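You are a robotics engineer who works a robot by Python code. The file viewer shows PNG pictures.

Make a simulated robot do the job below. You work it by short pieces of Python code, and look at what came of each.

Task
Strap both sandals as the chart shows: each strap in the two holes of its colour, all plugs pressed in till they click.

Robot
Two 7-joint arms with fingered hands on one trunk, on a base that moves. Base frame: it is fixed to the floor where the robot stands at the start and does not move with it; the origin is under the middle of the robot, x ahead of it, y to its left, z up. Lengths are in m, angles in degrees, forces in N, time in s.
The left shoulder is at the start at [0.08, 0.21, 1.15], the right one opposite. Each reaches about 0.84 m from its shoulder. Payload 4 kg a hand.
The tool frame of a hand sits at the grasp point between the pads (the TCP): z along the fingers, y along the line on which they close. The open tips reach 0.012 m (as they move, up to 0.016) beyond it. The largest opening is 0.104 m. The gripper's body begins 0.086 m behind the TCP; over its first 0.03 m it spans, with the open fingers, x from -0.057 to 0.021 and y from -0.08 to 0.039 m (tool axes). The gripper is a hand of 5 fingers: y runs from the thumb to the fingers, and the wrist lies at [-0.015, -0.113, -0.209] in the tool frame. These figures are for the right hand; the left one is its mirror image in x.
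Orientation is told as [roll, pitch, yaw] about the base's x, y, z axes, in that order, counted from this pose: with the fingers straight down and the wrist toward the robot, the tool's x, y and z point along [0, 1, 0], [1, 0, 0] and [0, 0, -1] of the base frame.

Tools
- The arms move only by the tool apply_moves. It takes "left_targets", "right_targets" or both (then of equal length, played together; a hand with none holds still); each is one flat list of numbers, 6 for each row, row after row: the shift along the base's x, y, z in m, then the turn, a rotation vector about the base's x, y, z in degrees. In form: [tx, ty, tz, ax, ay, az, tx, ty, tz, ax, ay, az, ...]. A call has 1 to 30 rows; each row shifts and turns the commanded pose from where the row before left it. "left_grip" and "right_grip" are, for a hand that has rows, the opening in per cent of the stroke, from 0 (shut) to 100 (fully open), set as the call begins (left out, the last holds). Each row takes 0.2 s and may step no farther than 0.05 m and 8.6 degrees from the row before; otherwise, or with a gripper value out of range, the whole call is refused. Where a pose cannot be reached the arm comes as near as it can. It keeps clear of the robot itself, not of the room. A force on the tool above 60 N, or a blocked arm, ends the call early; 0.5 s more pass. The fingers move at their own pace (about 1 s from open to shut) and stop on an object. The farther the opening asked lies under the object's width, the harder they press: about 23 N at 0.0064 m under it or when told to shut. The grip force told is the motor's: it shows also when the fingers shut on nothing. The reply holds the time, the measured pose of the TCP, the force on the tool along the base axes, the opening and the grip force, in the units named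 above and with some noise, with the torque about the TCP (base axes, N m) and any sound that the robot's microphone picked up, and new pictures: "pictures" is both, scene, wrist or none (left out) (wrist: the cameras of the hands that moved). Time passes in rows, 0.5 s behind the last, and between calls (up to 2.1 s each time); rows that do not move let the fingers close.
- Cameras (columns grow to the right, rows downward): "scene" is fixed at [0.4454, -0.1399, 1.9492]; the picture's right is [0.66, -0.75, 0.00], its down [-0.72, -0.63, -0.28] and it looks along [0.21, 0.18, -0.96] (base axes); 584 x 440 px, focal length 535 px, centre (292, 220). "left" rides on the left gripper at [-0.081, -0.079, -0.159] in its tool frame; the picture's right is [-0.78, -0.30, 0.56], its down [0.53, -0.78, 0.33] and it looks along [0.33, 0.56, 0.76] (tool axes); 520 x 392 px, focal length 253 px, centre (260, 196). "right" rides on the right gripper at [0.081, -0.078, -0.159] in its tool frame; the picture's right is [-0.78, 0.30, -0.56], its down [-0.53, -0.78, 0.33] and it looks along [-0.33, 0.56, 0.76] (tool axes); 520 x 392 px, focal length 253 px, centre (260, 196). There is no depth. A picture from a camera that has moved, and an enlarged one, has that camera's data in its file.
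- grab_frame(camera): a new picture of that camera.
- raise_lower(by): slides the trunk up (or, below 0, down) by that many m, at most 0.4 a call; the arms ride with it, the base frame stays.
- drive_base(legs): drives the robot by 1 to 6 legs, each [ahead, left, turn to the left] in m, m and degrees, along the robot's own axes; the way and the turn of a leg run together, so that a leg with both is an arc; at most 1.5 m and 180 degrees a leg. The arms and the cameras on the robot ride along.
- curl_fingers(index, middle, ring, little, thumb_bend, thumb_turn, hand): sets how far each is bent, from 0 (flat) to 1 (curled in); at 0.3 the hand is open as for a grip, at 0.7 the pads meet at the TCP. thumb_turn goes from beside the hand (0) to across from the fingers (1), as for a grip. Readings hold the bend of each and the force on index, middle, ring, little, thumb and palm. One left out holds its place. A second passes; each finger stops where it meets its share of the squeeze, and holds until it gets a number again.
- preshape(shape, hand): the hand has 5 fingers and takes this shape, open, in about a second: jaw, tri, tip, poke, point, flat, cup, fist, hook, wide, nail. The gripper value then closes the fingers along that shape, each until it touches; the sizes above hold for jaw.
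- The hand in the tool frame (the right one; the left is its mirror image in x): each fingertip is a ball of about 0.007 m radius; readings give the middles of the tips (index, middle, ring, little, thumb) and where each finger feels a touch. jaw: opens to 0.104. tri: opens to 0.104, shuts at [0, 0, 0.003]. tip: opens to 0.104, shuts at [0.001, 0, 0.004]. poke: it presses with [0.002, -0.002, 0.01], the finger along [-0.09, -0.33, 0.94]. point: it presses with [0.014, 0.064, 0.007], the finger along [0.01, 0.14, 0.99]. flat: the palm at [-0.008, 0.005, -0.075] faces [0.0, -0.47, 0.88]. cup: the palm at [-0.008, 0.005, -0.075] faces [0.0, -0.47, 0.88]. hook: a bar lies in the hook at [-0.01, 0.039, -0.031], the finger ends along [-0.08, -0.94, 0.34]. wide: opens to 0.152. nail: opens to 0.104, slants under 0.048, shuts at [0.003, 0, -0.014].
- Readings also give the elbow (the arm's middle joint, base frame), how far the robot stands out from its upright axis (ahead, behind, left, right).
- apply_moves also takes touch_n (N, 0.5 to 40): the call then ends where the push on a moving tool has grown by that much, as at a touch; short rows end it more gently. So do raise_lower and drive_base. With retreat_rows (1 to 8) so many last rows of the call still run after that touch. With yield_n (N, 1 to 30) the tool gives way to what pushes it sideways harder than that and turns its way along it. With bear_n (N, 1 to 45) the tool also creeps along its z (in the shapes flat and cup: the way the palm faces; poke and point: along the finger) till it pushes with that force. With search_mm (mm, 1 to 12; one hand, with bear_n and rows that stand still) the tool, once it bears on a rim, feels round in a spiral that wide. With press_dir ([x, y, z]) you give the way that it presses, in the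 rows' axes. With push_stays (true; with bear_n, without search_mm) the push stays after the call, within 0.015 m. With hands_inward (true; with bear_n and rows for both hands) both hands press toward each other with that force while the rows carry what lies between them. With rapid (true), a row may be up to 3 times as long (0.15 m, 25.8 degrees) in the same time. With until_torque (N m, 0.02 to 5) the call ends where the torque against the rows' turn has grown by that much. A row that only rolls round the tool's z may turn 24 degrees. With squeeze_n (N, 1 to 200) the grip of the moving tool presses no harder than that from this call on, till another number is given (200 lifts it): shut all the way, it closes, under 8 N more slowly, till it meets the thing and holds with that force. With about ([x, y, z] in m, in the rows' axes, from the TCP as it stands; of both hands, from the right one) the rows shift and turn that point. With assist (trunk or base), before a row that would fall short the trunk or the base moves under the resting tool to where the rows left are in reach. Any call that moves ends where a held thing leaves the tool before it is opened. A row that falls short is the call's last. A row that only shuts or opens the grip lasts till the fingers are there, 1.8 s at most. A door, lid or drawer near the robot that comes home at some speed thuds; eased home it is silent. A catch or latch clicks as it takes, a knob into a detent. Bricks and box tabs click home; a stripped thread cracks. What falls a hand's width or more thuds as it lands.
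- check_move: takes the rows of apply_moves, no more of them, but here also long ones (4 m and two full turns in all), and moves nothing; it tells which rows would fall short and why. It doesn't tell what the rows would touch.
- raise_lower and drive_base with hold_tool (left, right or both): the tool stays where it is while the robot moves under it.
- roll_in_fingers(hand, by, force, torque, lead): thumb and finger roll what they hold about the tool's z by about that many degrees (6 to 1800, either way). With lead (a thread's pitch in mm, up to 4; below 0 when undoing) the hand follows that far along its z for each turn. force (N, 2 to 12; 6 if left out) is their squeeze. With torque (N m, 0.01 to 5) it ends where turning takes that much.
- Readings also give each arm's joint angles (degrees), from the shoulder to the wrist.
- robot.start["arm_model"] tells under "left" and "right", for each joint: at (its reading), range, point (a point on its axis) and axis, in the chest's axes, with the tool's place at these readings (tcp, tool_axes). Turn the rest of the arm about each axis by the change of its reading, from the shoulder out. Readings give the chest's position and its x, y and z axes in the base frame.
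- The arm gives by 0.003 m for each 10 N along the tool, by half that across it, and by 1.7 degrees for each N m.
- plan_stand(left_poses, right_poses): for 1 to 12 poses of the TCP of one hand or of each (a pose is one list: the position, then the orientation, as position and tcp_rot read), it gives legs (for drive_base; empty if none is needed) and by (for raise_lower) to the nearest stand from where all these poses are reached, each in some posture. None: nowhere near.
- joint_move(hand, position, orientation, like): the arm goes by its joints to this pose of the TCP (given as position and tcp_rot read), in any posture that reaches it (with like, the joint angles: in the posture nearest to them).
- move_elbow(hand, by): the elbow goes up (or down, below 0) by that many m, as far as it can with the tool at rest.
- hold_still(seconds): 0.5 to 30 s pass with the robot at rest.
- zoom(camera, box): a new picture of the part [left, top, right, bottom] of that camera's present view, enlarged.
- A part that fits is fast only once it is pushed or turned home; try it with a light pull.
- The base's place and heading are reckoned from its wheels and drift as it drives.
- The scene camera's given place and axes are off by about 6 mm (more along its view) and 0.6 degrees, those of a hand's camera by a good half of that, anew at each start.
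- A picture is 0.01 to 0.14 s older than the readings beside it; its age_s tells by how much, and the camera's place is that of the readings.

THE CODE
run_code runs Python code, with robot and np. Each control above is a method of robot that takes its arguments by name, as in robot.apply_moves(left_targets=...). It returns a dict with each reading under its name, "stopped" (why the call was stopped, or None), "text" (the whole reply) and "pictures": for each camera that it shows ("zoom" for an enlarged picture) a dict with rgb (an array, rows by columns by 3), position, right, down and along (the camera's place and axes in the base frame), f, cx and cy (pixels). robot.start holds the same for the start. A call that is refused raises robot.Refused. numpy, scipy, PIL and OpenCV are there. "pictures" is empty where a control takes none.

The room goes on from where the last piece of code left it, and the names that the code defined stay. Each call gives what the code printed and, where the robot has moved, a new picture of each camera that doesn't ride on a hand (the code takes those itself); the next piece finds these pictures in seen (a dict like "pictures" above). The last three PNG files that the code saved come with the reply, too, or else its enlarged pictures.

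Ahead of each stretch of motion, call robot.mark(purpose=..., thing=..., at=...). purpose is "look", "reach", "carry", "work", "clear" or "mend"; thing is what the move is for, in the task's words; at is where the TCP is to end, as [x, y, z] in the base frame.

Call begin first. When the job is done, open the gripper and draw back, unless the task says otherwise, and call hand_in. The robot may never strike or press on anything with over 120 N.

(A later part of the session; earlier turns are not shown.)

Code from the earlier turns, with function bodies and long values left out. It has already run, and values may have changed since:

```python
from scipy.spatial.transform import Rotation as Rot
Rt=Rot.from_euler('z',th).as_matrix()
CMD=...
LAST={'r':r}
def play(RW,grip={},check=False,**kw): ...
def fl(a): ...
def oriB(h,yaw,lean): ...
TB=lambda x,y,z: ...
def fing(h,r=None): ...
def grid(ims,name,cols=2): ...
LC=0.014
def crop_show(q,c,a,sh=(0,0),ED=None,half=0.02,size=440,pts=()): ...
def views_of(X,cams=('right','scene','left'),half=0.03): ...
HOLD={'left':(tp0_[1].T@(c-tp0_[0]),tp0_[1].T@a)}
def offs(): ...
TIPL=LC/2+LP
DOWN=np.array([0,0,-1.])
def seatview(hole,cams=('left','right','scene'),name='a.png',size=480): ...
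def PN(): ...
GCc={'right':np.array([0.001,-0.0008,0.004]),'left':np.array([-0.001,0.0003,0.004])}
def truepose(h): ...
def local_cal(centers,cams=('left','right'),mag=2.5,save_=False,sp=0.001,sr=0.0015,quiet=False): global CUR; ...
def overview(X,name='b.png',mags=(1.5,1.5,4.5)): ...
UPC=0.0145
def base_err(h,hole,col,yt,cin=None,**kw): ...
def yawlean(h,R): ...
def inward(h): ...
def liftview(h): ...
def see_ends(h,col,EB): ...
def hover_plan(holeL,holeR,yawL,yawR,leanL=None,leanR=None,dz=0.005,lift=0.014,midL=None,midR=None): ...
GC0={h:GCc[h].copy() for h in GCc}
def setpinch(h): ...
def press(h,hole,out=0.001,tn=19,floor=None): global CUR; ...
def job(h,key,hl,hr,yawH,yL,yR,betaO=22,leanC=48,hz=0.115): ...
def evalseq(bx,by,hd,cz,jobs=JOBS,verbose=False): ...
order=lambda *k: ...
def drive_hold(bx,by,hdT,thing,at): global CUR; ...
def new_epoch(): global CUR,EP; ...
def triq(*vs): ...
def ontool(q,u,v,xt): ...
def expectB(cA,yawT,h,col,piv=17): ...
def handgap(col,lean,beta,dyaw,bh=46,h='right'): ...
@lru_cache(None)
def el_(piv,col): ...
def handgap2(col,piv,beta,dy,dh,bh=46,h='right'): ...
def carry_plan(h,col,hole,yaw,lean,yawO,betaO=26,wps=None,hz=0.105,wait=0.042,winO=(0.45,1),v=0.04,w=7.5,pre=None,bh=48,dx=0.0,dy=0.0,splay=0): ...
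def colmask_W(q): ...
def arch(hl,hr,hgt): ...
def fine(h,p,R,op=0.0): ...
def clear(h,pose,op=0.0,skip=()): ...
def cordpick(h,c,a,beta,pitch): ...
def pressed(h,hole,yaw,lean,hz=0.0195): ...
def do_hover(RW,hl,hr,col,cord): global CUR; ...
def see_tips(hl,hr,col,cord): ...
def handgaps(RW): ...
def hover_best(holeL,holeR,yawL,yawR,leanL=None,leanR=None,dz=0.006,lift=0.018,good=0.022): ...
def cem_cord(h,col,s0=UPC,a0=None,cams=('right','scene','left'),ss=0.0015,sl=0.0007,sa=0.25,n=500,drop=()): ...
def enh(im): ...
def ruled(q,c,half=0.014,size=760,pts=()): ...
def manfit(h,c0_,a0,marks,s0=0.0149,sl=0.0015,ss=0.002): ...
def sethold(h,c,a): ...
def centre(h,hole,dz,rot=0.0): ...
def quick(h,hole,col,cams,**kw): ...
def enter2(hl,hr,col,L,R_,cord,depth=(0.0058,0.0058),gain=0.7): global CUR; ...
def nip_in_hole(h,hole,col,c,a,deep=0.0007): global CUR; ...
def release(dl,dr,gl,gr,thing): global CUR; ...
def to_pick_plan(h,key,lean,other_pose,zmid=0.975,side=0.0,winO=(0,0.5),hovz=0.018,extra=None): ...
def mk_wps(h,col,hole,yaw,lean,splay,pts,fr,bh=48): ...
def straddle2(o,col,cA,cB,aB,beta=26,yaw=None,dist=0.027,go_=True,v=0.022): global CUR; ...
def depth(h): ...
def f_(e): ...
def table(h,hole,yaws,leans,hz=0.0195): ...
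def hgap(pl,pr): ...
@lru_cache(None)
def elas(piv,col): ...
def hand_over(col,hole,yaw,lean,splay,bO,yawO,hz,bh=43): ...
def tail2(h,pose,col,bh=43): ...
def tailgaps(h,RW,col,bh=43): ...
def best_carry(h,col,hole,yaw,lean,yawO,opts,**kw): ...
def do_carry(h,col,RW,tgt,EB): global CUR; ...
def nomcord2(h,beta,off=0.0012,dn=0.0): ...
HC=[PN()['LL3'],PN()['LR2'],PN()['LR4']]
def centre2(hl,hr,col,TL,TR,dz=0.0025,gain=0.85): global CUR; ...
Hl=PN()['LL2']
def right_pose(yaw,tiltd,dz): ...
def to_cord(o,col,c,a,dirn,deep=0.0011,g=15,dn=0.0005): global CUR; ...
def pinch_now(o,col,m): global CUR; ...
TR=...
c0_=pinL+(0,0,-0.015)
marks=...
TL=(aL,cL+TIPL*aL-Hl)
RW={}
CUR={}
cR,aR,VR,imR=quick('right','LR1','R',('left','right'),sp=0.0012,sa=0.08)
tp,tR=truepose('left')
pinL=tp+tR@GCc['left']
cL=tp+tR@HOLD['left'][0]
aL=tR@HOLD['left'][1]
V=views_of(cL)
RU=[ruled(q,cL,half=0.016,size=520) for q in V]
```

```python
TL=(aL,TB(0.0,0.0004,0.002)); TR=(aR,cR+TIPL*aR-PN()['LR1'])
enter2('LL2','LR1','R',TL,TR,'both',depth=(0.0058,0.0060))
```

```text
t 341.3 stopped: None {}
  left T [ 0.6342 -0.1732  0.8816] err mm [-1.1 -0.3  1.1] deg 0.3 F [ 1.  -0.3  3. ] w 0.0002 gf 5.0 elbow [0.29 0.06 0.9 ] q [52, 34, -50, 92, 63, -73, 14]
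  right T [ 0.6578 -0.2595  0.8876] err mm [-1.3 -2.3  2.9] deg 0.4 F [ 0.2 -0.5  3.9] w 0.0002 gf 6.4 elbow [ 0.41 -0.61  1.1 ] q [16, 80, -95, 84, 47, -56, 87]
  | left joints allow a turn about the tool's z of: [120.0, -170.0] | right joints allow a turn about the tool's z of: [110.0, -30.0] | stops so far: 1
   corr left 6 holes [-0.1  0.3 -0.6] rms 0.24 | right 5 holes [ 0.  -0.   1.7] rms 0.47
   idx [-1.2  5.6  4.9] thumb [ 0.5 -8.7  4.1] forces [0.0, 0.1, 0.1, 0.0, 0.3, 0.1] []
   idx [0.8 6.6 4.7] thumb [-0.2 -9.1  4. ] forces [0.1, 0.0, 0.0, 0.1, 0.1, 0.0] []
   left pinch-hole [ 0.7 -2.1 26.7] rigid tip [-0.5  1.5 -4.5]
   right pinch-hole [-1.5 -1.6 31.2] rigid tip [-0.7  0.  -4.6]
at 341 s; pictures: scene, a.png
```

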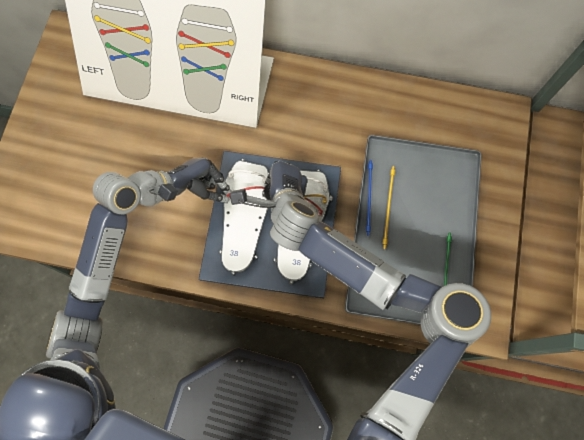

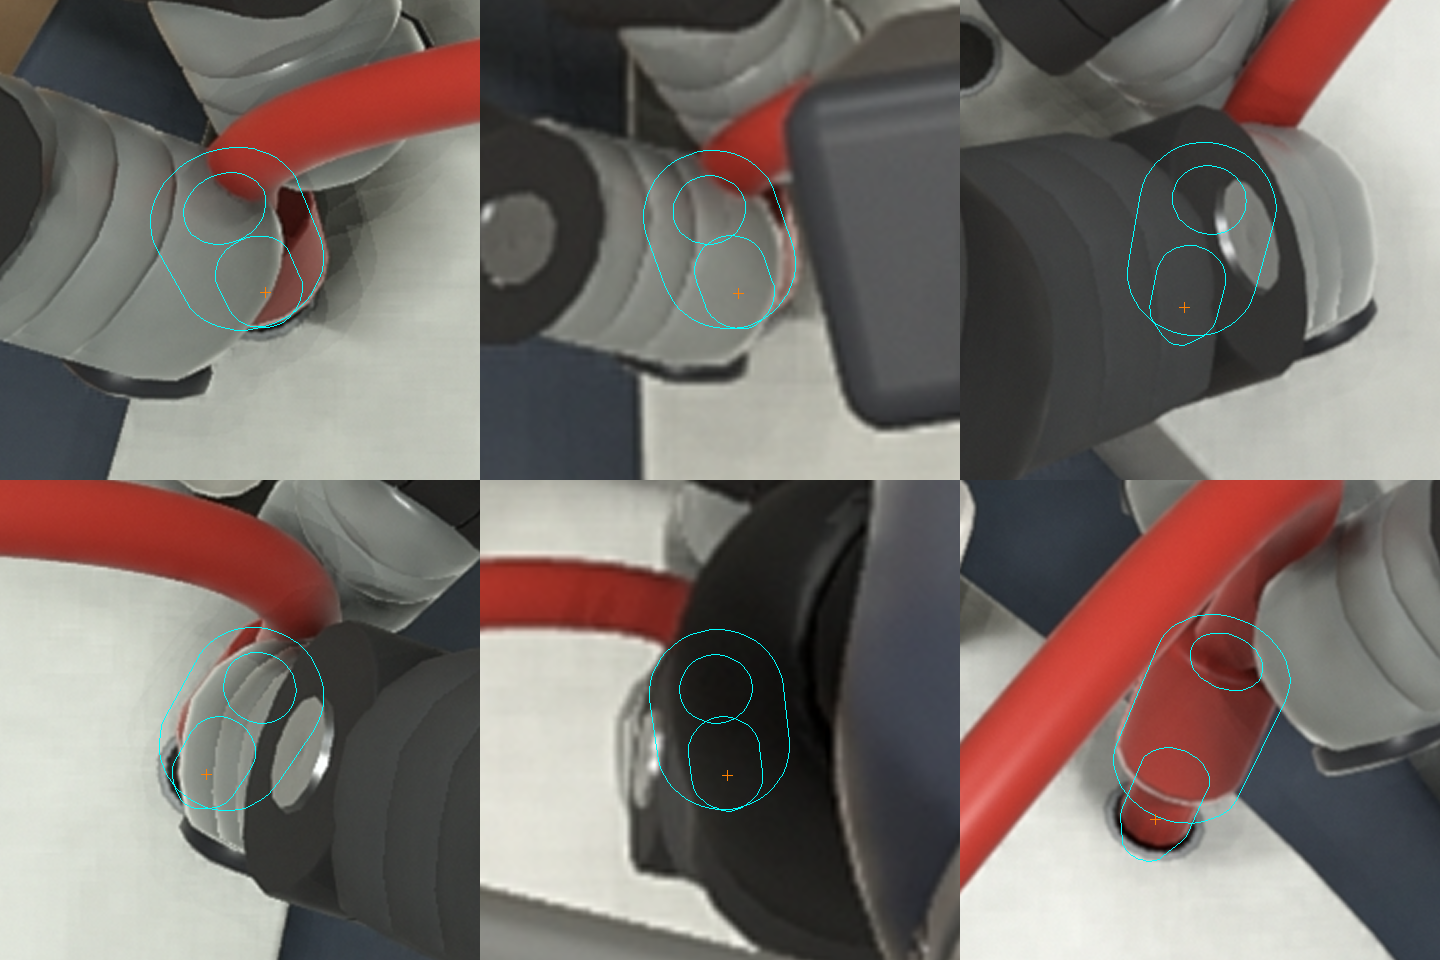

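```python
def press2(h,hole,out=0.001,tn=19,floor=None,to=None,nrot=3):
    global CUR
    tp,tR=truepose(h); Hh=PN()[hole]; d=tp+tR@GCc[h]-Hh; print('   pinch - hole',(Rt.T@d*1000).round(1),np.round(yawlean(h,tR)))
    d=d+inward(h)*out; rv=np.zeros(3); sh=np.zeros(3)
    if to is not None:
        R1=oriB(h,*to); rv=np.degrees(Rot.from_matrix(R1@tR.T).as_rotvec()); sh=(tR-R1)@GCc[h]
    robot.mark(purpose='work',thing='press the plug home in its hole',at=fl(tp-(d[0],d[1],d[2]-0.019)))
    floor=floor or (0.0125 if h=='left' else 0.0105)
    tot=d[2]-floor-0.0005*max(LAST['r'][h+'_contact_force'][2],0); n=int(np.ceil((tot-0.0005)/0.0023)); st=(tot-0.0005)/n
    rows=np.array([[-d[0]*0.75,-d[1]*0.75,-0.0005,0,0,0],[-d[0]*0.25,-d[1]*0.25,-st,0,0,0]]+[[0,0,-st,0,0,0]]*(n-1)+[[0]*6],float)
    rows[:nrot]+=np.r_[sh,rv]/nrot
    r=play({h:rows},touch_n=tn); CUR={}; fing(h); local_cal(HC,quiet=True)
    tp,tR=truepose(h); print('   pressed %.1f mm; pinch - hole'%(tot*1000),(Rt.T@(tp+tR@GCc[h]-Hh)*1000).round(1)); seatview(hole); return r
print(clear('right',pressed('right','LR1',-5,15)),hgap(tuple(CMD['left']),pressed('right','LR1',-5,15)))
r=press2('right','LR1',out=0.0005,floor=0.0115,to=(-5,15))
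```

```text
([(np.float64(6.8), 'LW', 'index'), (np.float64(7.0), 'RR', 'little')], 'low 0.865 thumb at [ 0.651 -0.254  0.872]') 0.046373791607373
   pinch - hole [-1.5 -1.6 31.2] [-5. 20. -1.]
t 343.9 stopped: None {}
  right T [ 0.6624 -0.2524  0.8775] err mm [ 1.8  3.4 10.4] deg 0.8 F [ 2.8  2.1 16.1] w 0.0002 gf 5.4 elbow [ 0.42 -0.59  1.1 ] q [12, 81, -96, 80, 48, -58, 85]
  | right joints allow a turn about the tool's z of: [100.0, -40.0] | stops so far: 1
   idx [0.8 5.3 5.1] thumb [-0.2 -9.1  4. ] forces [11.5, 0.0, 0.0, 0.1, 0.0, 0.1] [('right_touch', [[-0.0013, 0.0044, 0.007], None, None, None, None])]
   pressed 17.8 mm; pinch - hole [ 1.4  3.4 21.2]
at 344 s; pictures: scene, a.png
```

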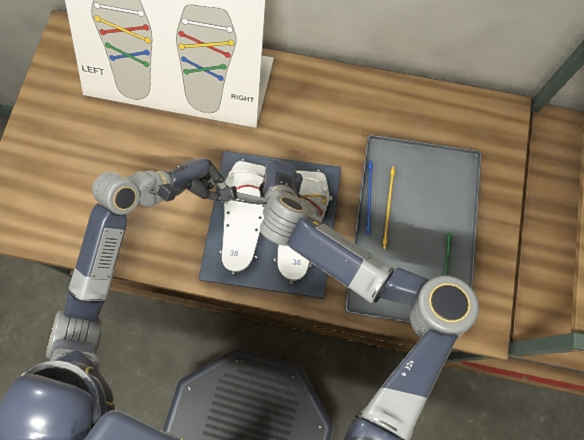

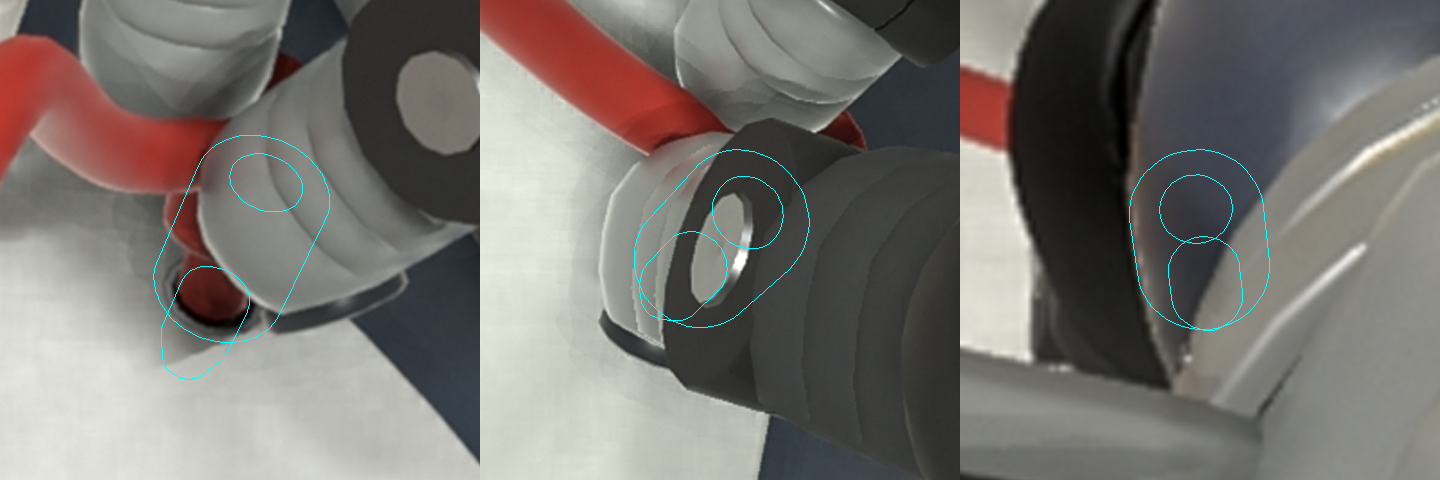

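```python
h='right'; Hr=PN()['LR1']; robot.mark(purpose='mend',thing='ease off the tipped red plug',at=fl(Hr+(0,0,0.034)))
rows=np.array([[0,0,0.006,0,0,0],[0,0,0.006,0,0,0],[0,0,0.004,0,0,0],[0,0,0.0015,0,0,0]])
r=play({h:rows}); CUR={}; fing(h); local_cal(HC); tp,tR=truepose(h); pin=tp+tR@GCc[h]; print((Rt.T@(pin-Hr)*1000).round(1))
V=views_of(Hr+(0,0,0.0135)); grid([crop_show(q,Hr+(0,0,0.0135),DOWN,pts=[Hr,pin],size=520,half=0.022) for q in V],'a.png',3); overview((Hl+Hr)/2+(0,0,0.02),mags=(2,2,6))
```

```text
t 345.2 stopped: None {}
  right T [ 0.6589 -0.2569  0.885 ] err mm [-1.7 -1.1  0.4] deg 0.2 F [ 1.1 -0.6  2.4] w 0.0002 gf 2.9 elbow [ 0.42 -0.59  1.12] q [12, 83, -95, 81, 50, -60, 84]
  | right joints allow a turn about the tool's z of: [100.0, -40.0] | stops so far: 1
   idx [0.8 5.3 5.1] thumb [-0.2 -9.1  4. ] forces [0.0, 0.0, 0.1, 0.1, 0.1, 0.0] []
   corr left 5 holes [ 0.3  1.1 -0.6] rms 0.40 | right 5 holes [-1.3  0.1  1.1] rms 0.46
[-0.5 -0.4 29.5]
at 345 s; pictures: scene, a.png, b.png
```

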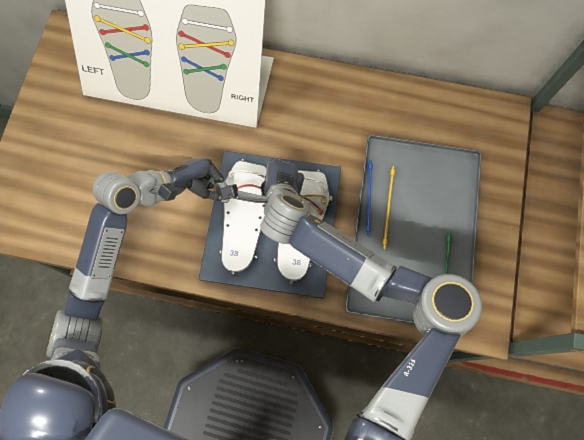

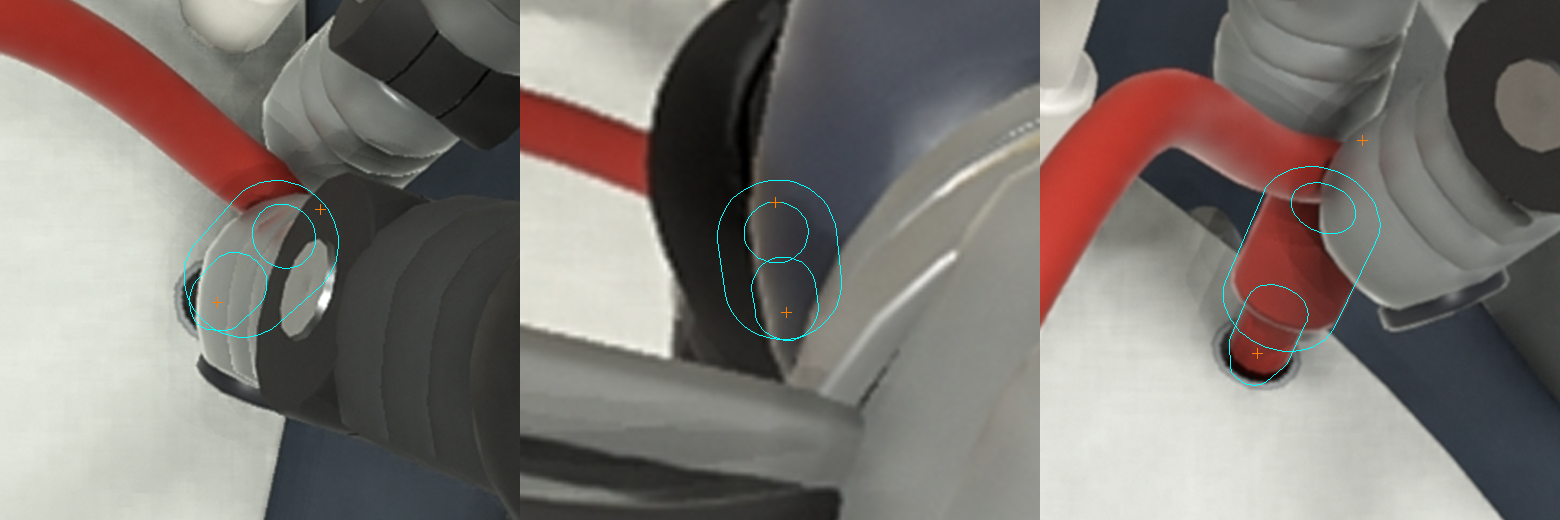

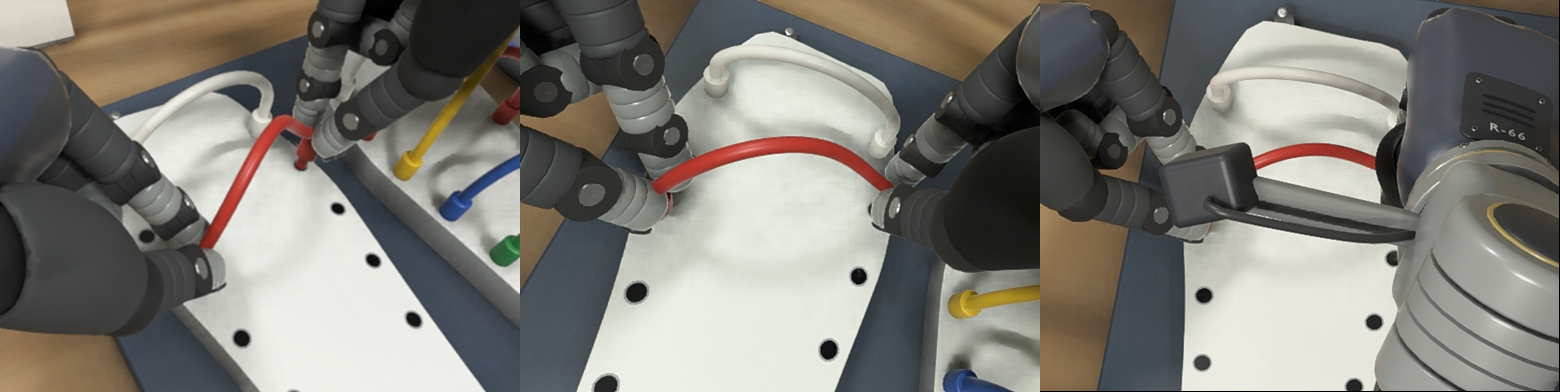

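```python
r=press2('left','LL2',out=-0.0003)
```

```text
pinch - hole [ 1.  -1.8 26.6] [-14.  42.   0.]
t 347.2 stopped: None {'heard': 'snap'}
  left T [ 0.6331 -0.1718  0.8736] err mm [-1.2 -0.4  5.9] deg 0.3 F [-0.6 -0.3 11.7] w 0.0002 gf 6.2 elbow [0.29 0.06 0.89] q [52, 33, -50, 92, 63, -72, 12]
  | left joints allow a turn about the tool's z of: [110.0, -170.0] | heard: snap | stops so far: 1
   idx [-1.5  5.2  4.4] thumb [ 0.5 -8.7  4.1] forces [0.1, 0.1, 0.1, 0.1, 2.3, 0.0] [('left_touch', [None, None, None, None, [0.0035, -0.0056, 0.0085]])]
   pressed 12.8 mm; pinch - hole [-0.3  0.1 18.3]
at 347 s; pictures: scene, a.png
```

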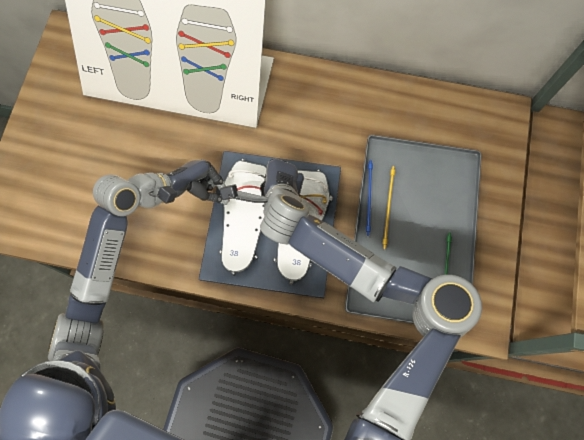

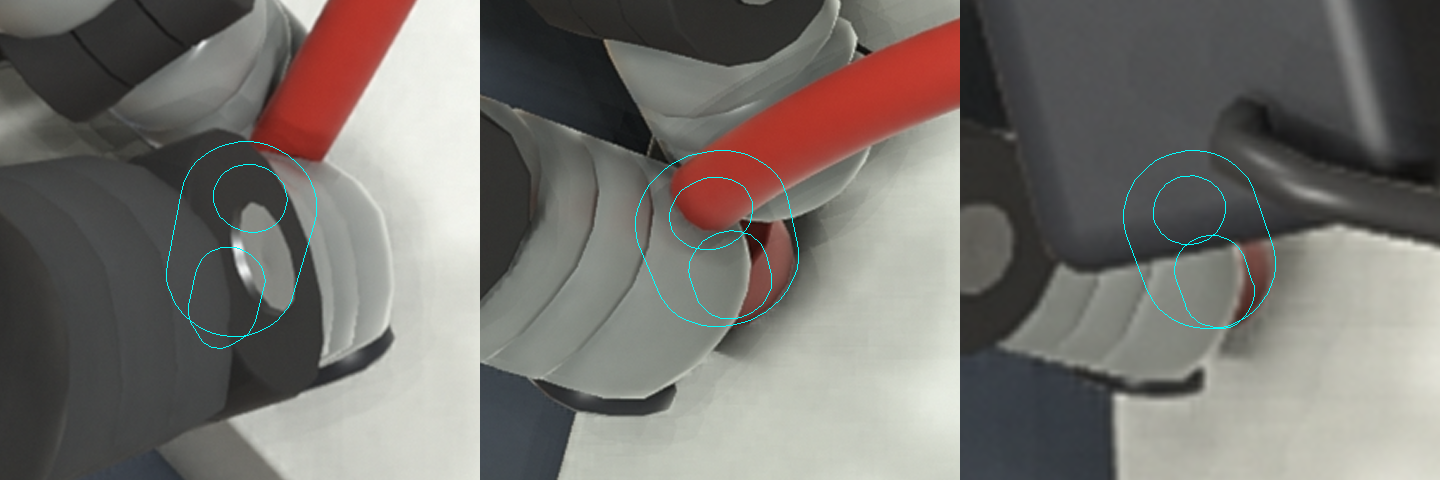

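```python
h='right'; robot.mark(purpose='mend',thing='regrip the red cord just above its plug',at=fl(Hr+(0,0,0.030)))
tp,tR=truepose(h); d_=Hr+inward(h)*0.001+(0,0,0.0262)-(tp+tR@GC0[h])+(0,0,0.0008); print((Rt.T@d_*1000).round(1))
r=play({h:np.array([np.r_[d_*0.5,0,0,0],np.r_[d_*0.5,0,0,0],np.zeros(6)])},{h:5}); CUR={}; fing(h); local_cal(HC); setpinch(h); tp,tR=truepose(h); pin=tp+tR@GCc[h]; print((Rt.T@(pin-Hr)*1000).round(1))
V=views_of(Hr+(0,0,0.0135)); grid([crop_show(q,Hr+(0,0,0.0135),DOWN,pts=[Hr,pin],size=520,half=0.022) for q in V],'a.png',3); overview((Hl+Hr)/2+(0,0,0.02),mags=(2,2,6))
```

```text
[ 0.8  1.1 -2.7]
t 348.3 stopped: None {}
  right T [ 0.6596 -0.257   0.8819] err mm [-1.9 -2.2  0. ] deg 0.2 F [-0.3  0.3 -0.3] w 0.0131 gf 0.0 elbow [ 0.42 -0.59  1.11] q [12, 83, -96, 81, 50, -60, 84]
  | right joints allow a turn about the tool's z of: [100.0, -40.0] | stops so far: 1
   idx [ 0.8 12.5  2.7] thumb [  0.5 -10.6   3. ] forces [0.1, 0.0, 0.0, 0.1, 0.0, 0.1] []
   corr left 5 holes [-0.1  0.6 -0.7] rms 0.25 | right 5 holes [1.2 0.5 0.9] rms 0.43
   pinch y right 1.0
[ 1.9  0.3 26. ]
at 348 s; pictures: scene, a.png, b.png
```

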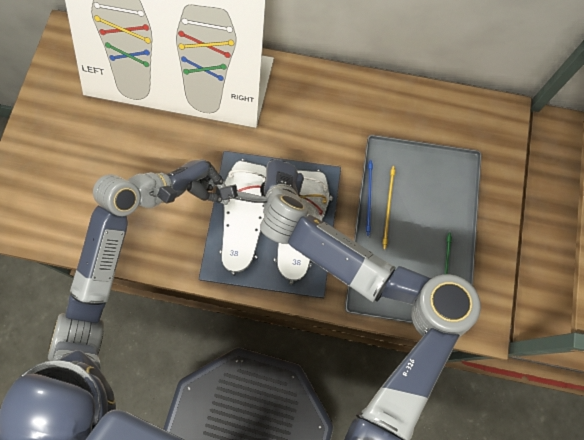

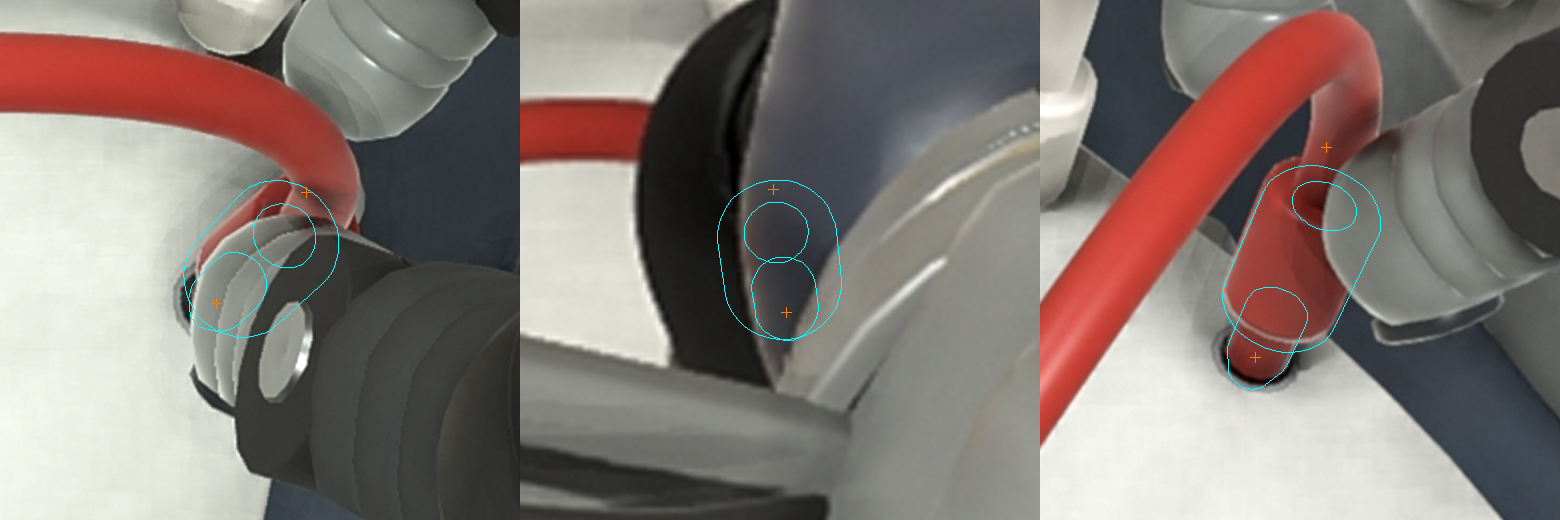

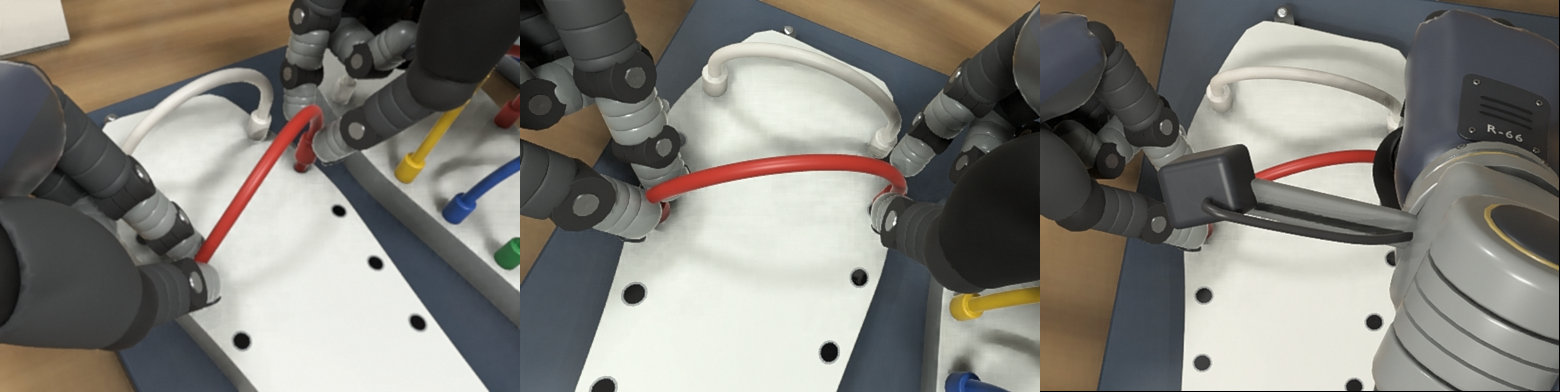

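```python
GCc[h]=GC0[h].copy()
c,a,d_,ims=base_err(h,'LR1','R',-0.0125,cin=Hr+TB(0,-0.001,0.0132),sp=0.0012,sa=0.1); grid(ims,'a.png',3)
tp,tR=truepose(h); print('pinch-hole',(Rt.T@(tp+tR@GCc[h]-Hr)*1000).round(1),'cord-hole',(Rt.T@(c-UPC*a-Hr)*1000).round(1))
```

```text
plug [ 0.6603 -0.2551  0.8656] axisT [-0.022  0.034 -0.999] tilt from down 2.4 score 16
   base - hole LR1 [ 1.  -1.3  6.2]
pinch-hole [ 0.1  0.5 26. ] cord-hole [ 1.5 -2.  27.7]
at 348 s; pictures: a.png
```

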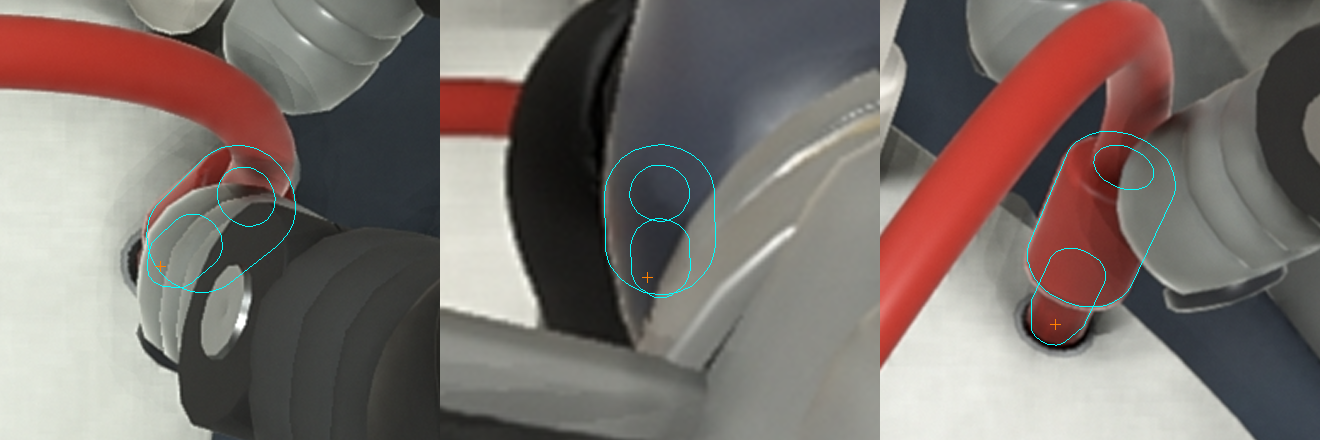

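```python
m=TB(0.0007,-0.0020,0.0); pinch_now('right','R',m)
tp,tR=truepose(h); pin=tp+tR@GCc[h]; print('pinch-hole',(Rt.T@(pin-Hr)*1000).round(1))
V=views_of(Hr+(0,0,0.0135)); grid([crop_show(q,Hr+(0,0,0.0132),DOWN,pts=[Hr,pin],size=520,half=0.018) for q in V],'b.png',3)
```

```text
t 349.6 stopped: None {}
  right T [ 0.6603 -0.2576  0.8845] err mm [-1.8 -0.9  2.6] deg 0.2 F [-0.5  0.3  2.4] w 0.0001 gf 6.3 elbow [ 0.42 -0.59  1.11] q [12, 83, -96, 80, 50, -59, 84]
  | right joints allow a turn about the tool's z of: [100.0, -40.0] | stops so far: 1
   idx [2.4 4.7 5.6] thumb [ 1.1 -9.6  3.8] forces [0.1, 0.1, 0.0, 0.0, 0.0, 0.1] []
   pinch y right -2.3
pinch-hole [-0.3 -0.3 27.3]
at 350 s; pictures: scene, a.png, b.png
```

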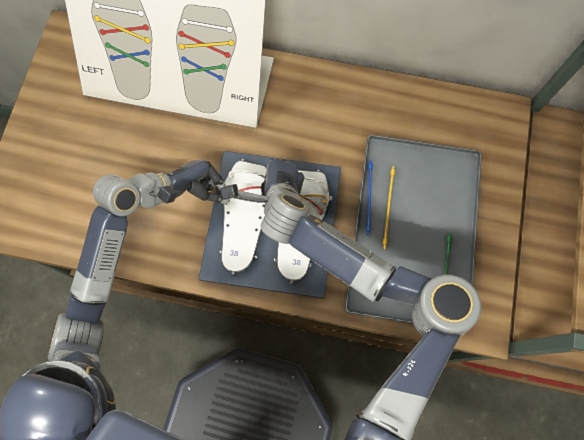

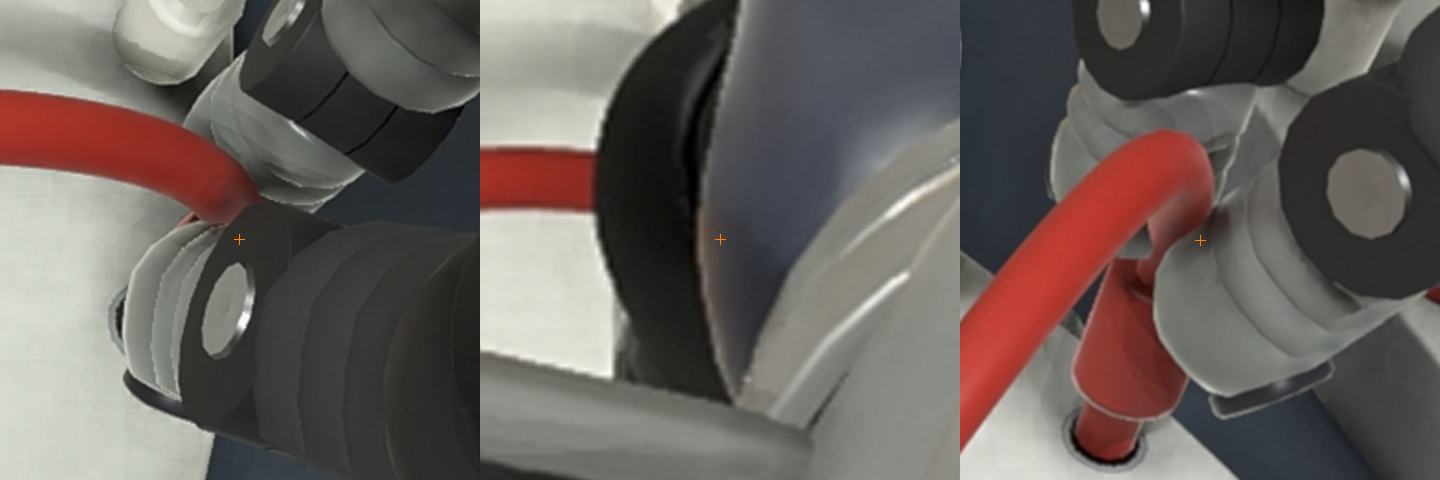

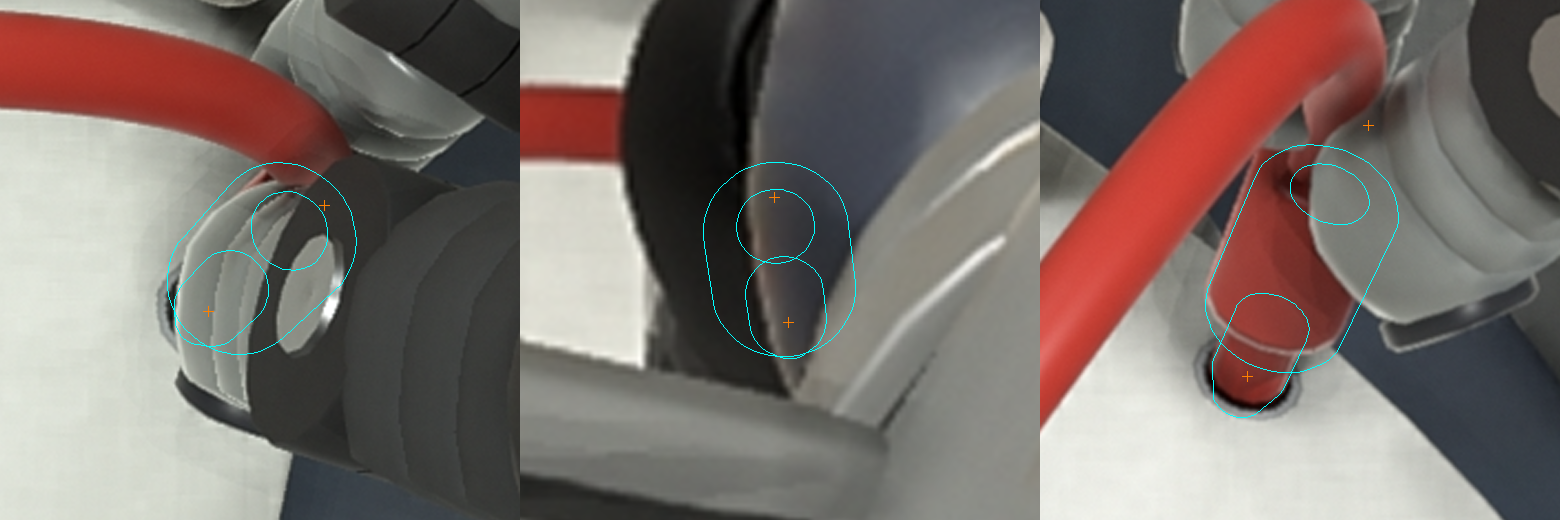

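```python
local_cal(HC); tp,tR=truepose(h); f=np.array(LAST['r'][h+'_fingertips'])
print('tips-hole',[(Rt.T@(tp+tR@f[i]-Hr)*1000).round(1) for i in (0,4)],LAST['r'][h+'_contact_force'])
c,a,d_,ims=base_err(h,'LR1','R',-0.0105,cin=Hr+TB(0.0005,-0.0012,0.0135),sp=0.001,sa=0.08); print('top-hole',(Rt.T@(c-LC/2*a-Hr)*1000).round(1),'tip',(Rt.T@(c+TIPL*a-Hr)*1000).round(1))
V=views_of(c,('right','left')); grid([crop_show(q,c,a,pts=[Hr],size=640,half=0.016) for q in V]+[ruled(q,c,half=0.016,size=640)[0] for q in V],'a.png',2)
```

```text
corr left 5 holes [-0.1  0.6 -0.7] rms 0.25 | right 5 holes [-0.8 -0.8  1.5] rms 0.51
tips-hole [array([ 6.8,  0.8, 26.1]), array([-7.6,  0.4, 27.5])] [-0.6, 0.0, 2.4]
 plug [ 0.6607 -0.2551  0.8657] axisT [-0.032  0.016 -0.999] tilt from down 2.1 score -3
   base - hole LR1 [ 1.4 -1.5  6.4]
top-hole [ 1.8 -1.7 20.3] tip [ 1.1 -1.3 -2.9]
at 350 s; pictures: a.png
```

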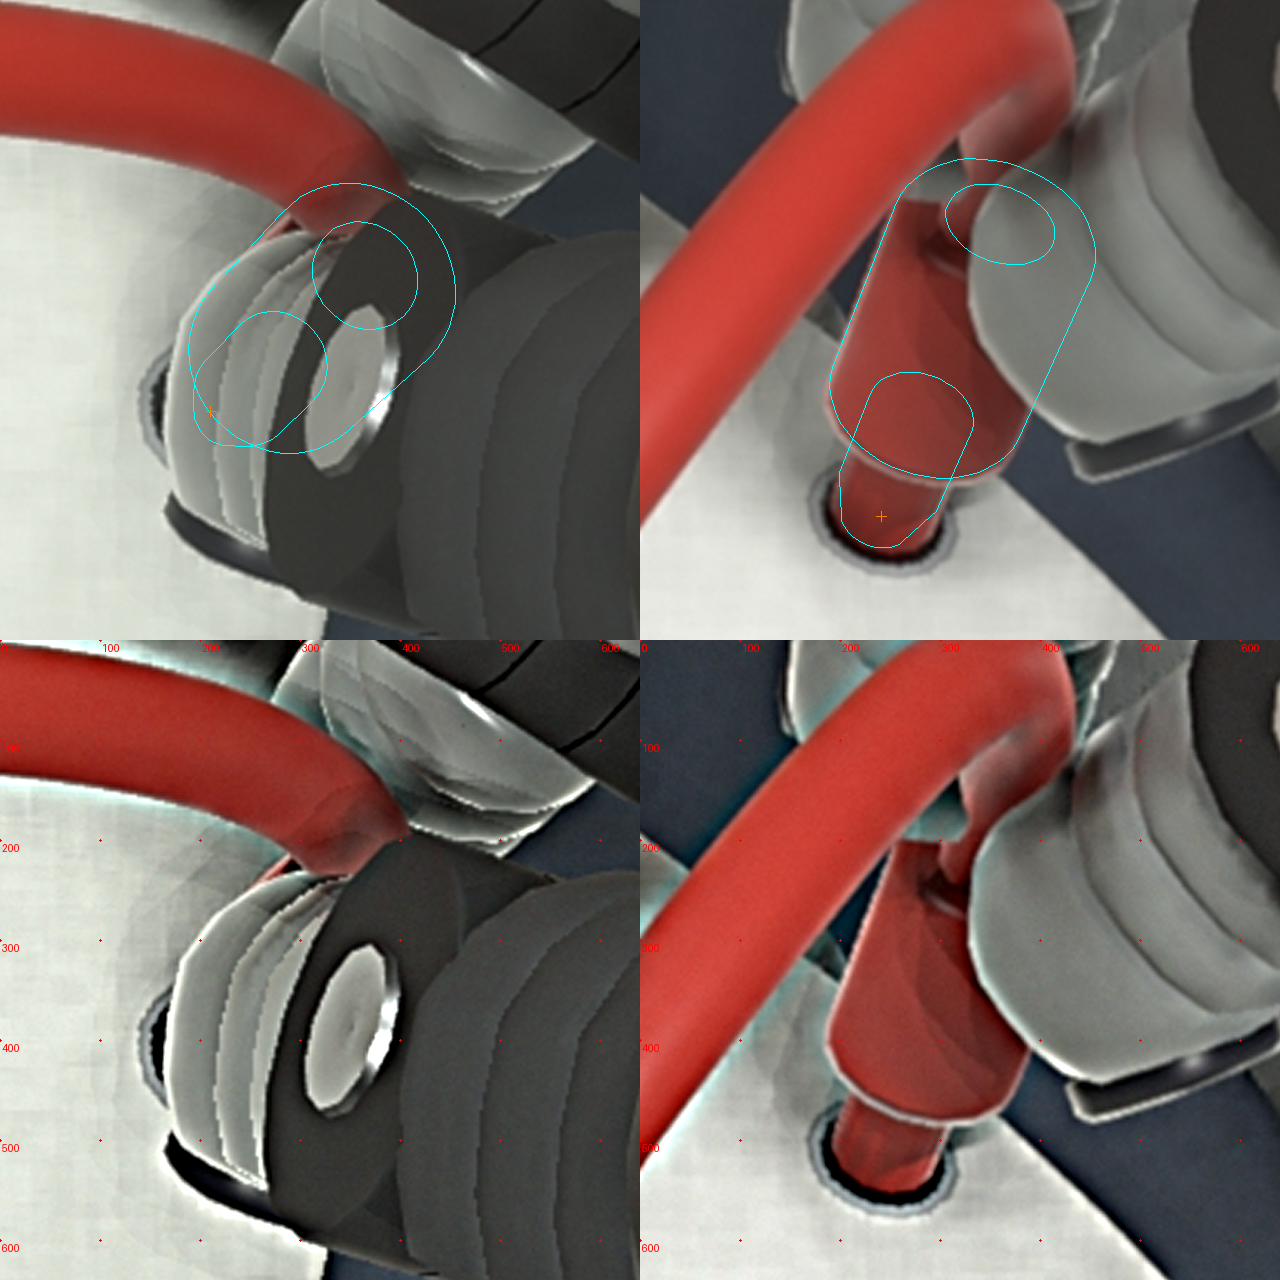

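```python
robot.mark(purpose='work',thing='press the red plug home in its hole',at=fl(Hr+(0,0,0.022)))
tp,tR=truepose(h); rv=np.degrees(Rot.from_matrix(oriB(h,-5,18.5)@tR.T).as_rotvec()); print(rv.round(1))
rows=np.array([np.r_[TB(-0.0004,0.0002,-0.0005),rv*0.6],np.r_[TB(-0.0003,-0.0003,-0.002),rv*0.4],np.r_[TB(-0.0003,-0.0003,-0.0015),0,0,0]])
r=play({h:rows},touch_n=10); CUR={}; fing(h); local_cal(HC); tp,tR=truepose(h); pin=tp+tR@GCc[h]; print('pinch-hole',(Rt.T@(pin-Hr)*1000).round(1))
V=views_of(Hr+(0,0,0.0135),('right','left')); grid([crop_show(q,Hr+(0,0,0.0127),DOWN,pts=[Hr,pin],size=600,half=0.016) for q in V],'a.png',2)
```

```text
[2.9 1.4 0.1]
t 350.7 stopped: None {}
  right T [ 0.6595 -0.2558  0.8814] err mm [-1.7  1.3  3.5] deg 0.5 F [-0.6  1.   5. ] w 0.0001 gf 5.8 elbow [ 0.42 -0.6   1.11] q [14, 81, -95, 82, 48, -57, 85]
  | right joints allow a turn about the tool's z of: [110.0, -30.0] | stops so far: 1
   idx [1.7 6.  4.8] thumb [ 0.6 -8.3  4.6] forces [0.3, 0.0, 0.0, 0.0, 0.0, 0.0] [('right_touch', [[0.0004, 0.0041, 0.0103], None, None, None, None])]
   corr left 5 holes [-0.1  0.6 -0.7] rms 0.24 | right 5 holes [-0.6 -0.1  1.1] rms 0.41
pinch-hole [-1.4  0.1 25.4]
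at 351 s; pictures: scene, a.png
```

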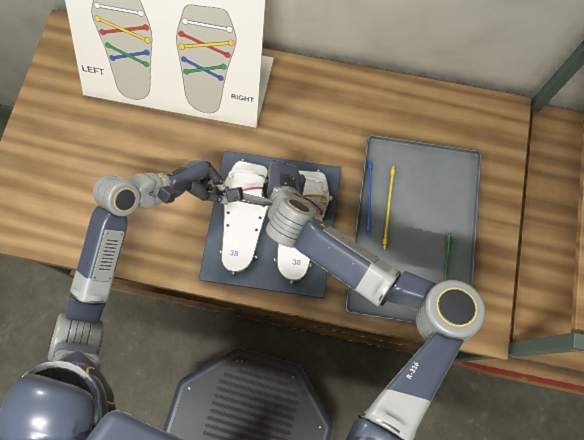

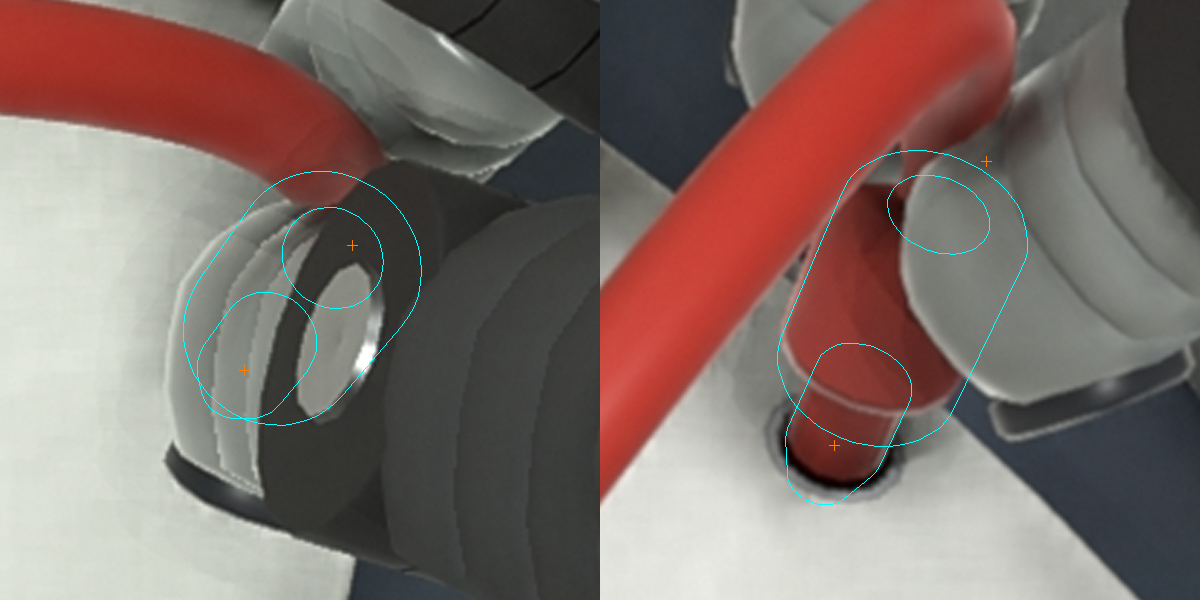

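```python
robot.mark(purpose='mend',thing='regrip the red cord just above its plug',at=fl(Hr+(0,0,0.031)))
print(clear(h,pressed(h,'LR1',12,26)),clear(h,pressed(h,'LR1',12,22,0.0265),3))
tp,tR=truepose(h); R1=oriB(h,12,22); rv=np.degrees(Rot.from_matrix(R1@tR.T).as_rotvec())
d_=Hr+TB(0.0008,-0.002,0.0265)-R1@GC0[h]-tp+(0,0,0.0005*5); print((Rt.T@d_*1000).round(1),rv.round(1))
play({h:np.array([[0,0,d_[2],0,0,0]])})
r=play({h:np.array([np.r_[d_[:2]/3,0,rv/3]]*3)},{h:6}); CUR={}; fing(h); local_cal(HC); GCc[h]=GC0[h].copy()
c,a,d_,ims=base_err(h,'LR1','R',-0.0125,cin=Hr+TB(0.0005,-0.0005,0.0132),sp=0.0012,sa=0.1)
tp,tR=truepose(h); pin=tp+tR@GCc[h]; print('pinch-hole',(Rt.T@(pin-Hr)*1000).round(1),'cord-hole',(Rt.T@(c-UPC*a-Hr)*1000).round(1))
V=views_of(c,('right','left')); grid([crop_show(q,c,a,pts=[Hr,pin],size=600,half=0.018) for q in V],'a.png',2)
```

```text
([(np.float64(-1.1), 'RW', 'little'), (np.float64(3.8), 'LW', 'index')], 'low 0.865 thumb at [ 0.651 -0.256  0.872]') ([(np.float64(3.7), 'LW', 'index'), (np.float64(9.8), 'RW', 'little')], 'low 0.872 thumb at [ 0.648 -0.257  0.879]')
[ 1.3 -1.9  3.5] [ 2.8  2.4 16.9]
t 351.2 stopped: None {}
  right T [ 0.6586 -0.2584  0.8838] err mm [-2.5 -1.2  2.4] deg 0.4 F [-0.2 -0.1  2.2] w 0.0001 gf 6.5 elbow [ 0.41 -0.6   1.11] q [14, 81, -95, 82, 49, -57, 85]
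  | right joints allow a turn about the tool's z of: [110.0, -30.0] | stops so far: 1
t 352.4 stopped: None {}
  right T [ 0.6595 -0.2604  0.8826] err mm [-2.9 -1.3  1.2] deg 0.3 F [-0.5 -0.5 -0.2] w 0.0065 gf 0.1 elbow [ 0.4  -0.62  1.1 ] q [19, 80, -94, 78, 68, -43, 55]
  | right joints allow a turn about the tool's z of: [110.0, -100.0] | stops so far: 1
   idx [ 0.8 10.7  4.9] thumb [  0.3 -11.3   3.5] forces [0.1, 0.0, 0.0, 0.0, 0.1, 0.1] []
   corr left 5 holes [-0.1  0.7 -0.7] rms 0.26 | right 5 holes [ 0.5 -0.4  1.6] rms 0.49
 plug [ 0.66   -0.2541  0.8652] axisT [-0.01  -0.041 -0.999] tilt from down 2.4 score 20
   base - hole LR1 [ 0.8 -0.8  5.8]
pinch-hole [ 0.9 -3.4 25.7] cord-hole [ 1.   0.1 27.3]
at 352 s; pictures: scene, a.png
```

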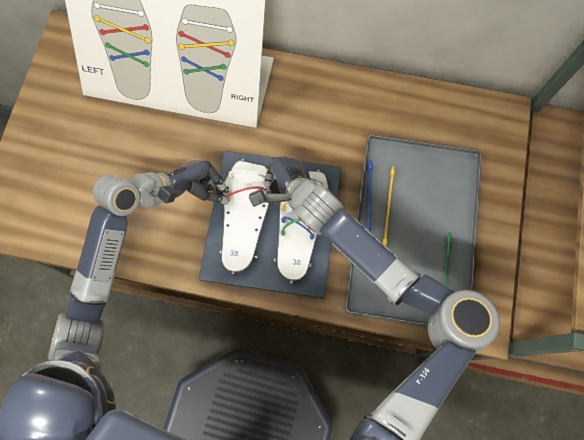

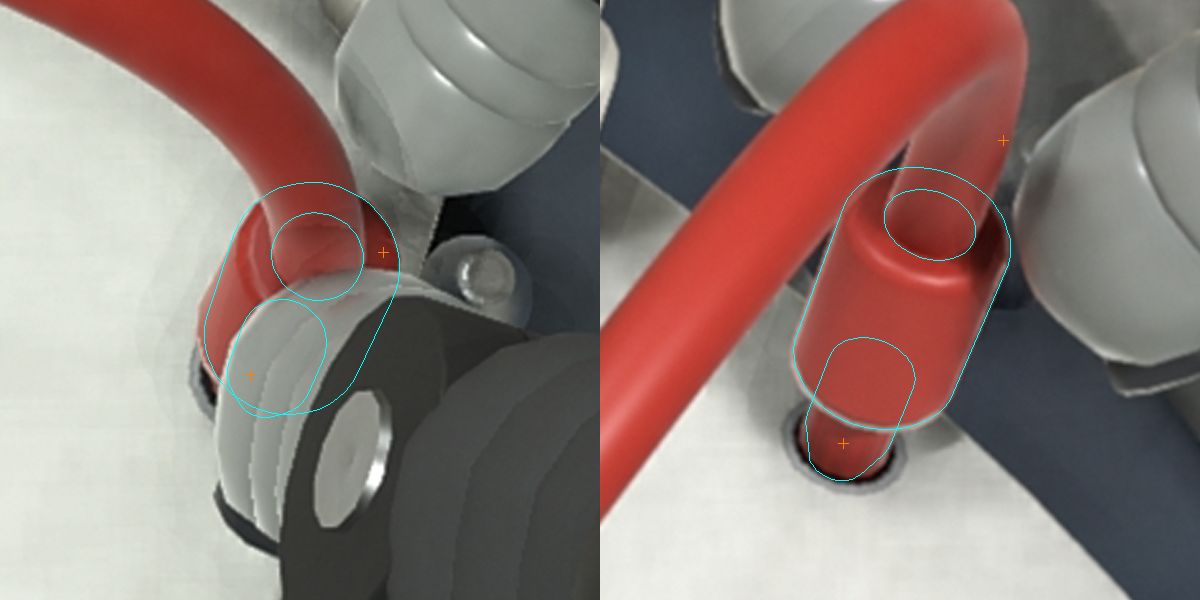

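```python
pinch_now('right','R',TB(-0.0003,0.0022,0.0004))
tp,tR=truepose(h); pin=tp+tR@GCc[h]; print('pinch-hole',(Rt.T@(pin-Hr)*1000).round(1))
V=views_of(Hr+(0,0,0.0135),('right','left')); grid([crop_show(q,Hr+(0,0,0.0127),DOWN,pts=[Hr,pin],size=600,half=0.016) for q in V],'a.png',2)
```

```text
t 354.3 stopped: None {}
  right T [ 0.6594 -0.2578  0.8837] err mm [-2.8 -0.9  1.9] deg 0.3 F [-0.2  0.2 -0.4] w 0.0 gf 6.2 elbow [ 0.4  -0.62  1.1 ] q [18, 80, -94, 78, 67, -44, 55]
  | right joints allow a turn about the tool's z of: [110.0, -100.0] | stops so far: 1
   idx [2.6 1.9 2.6] thumb [-1.5 -4.7  4. ] forces [0.1, 0.0, 0.0, 0.0, 0.0, 0.0] []
   pinch y right -1.3
pinch-hole [-0.1 -0.3 26.4]
at 359 s; pictures: scene, a.png
```

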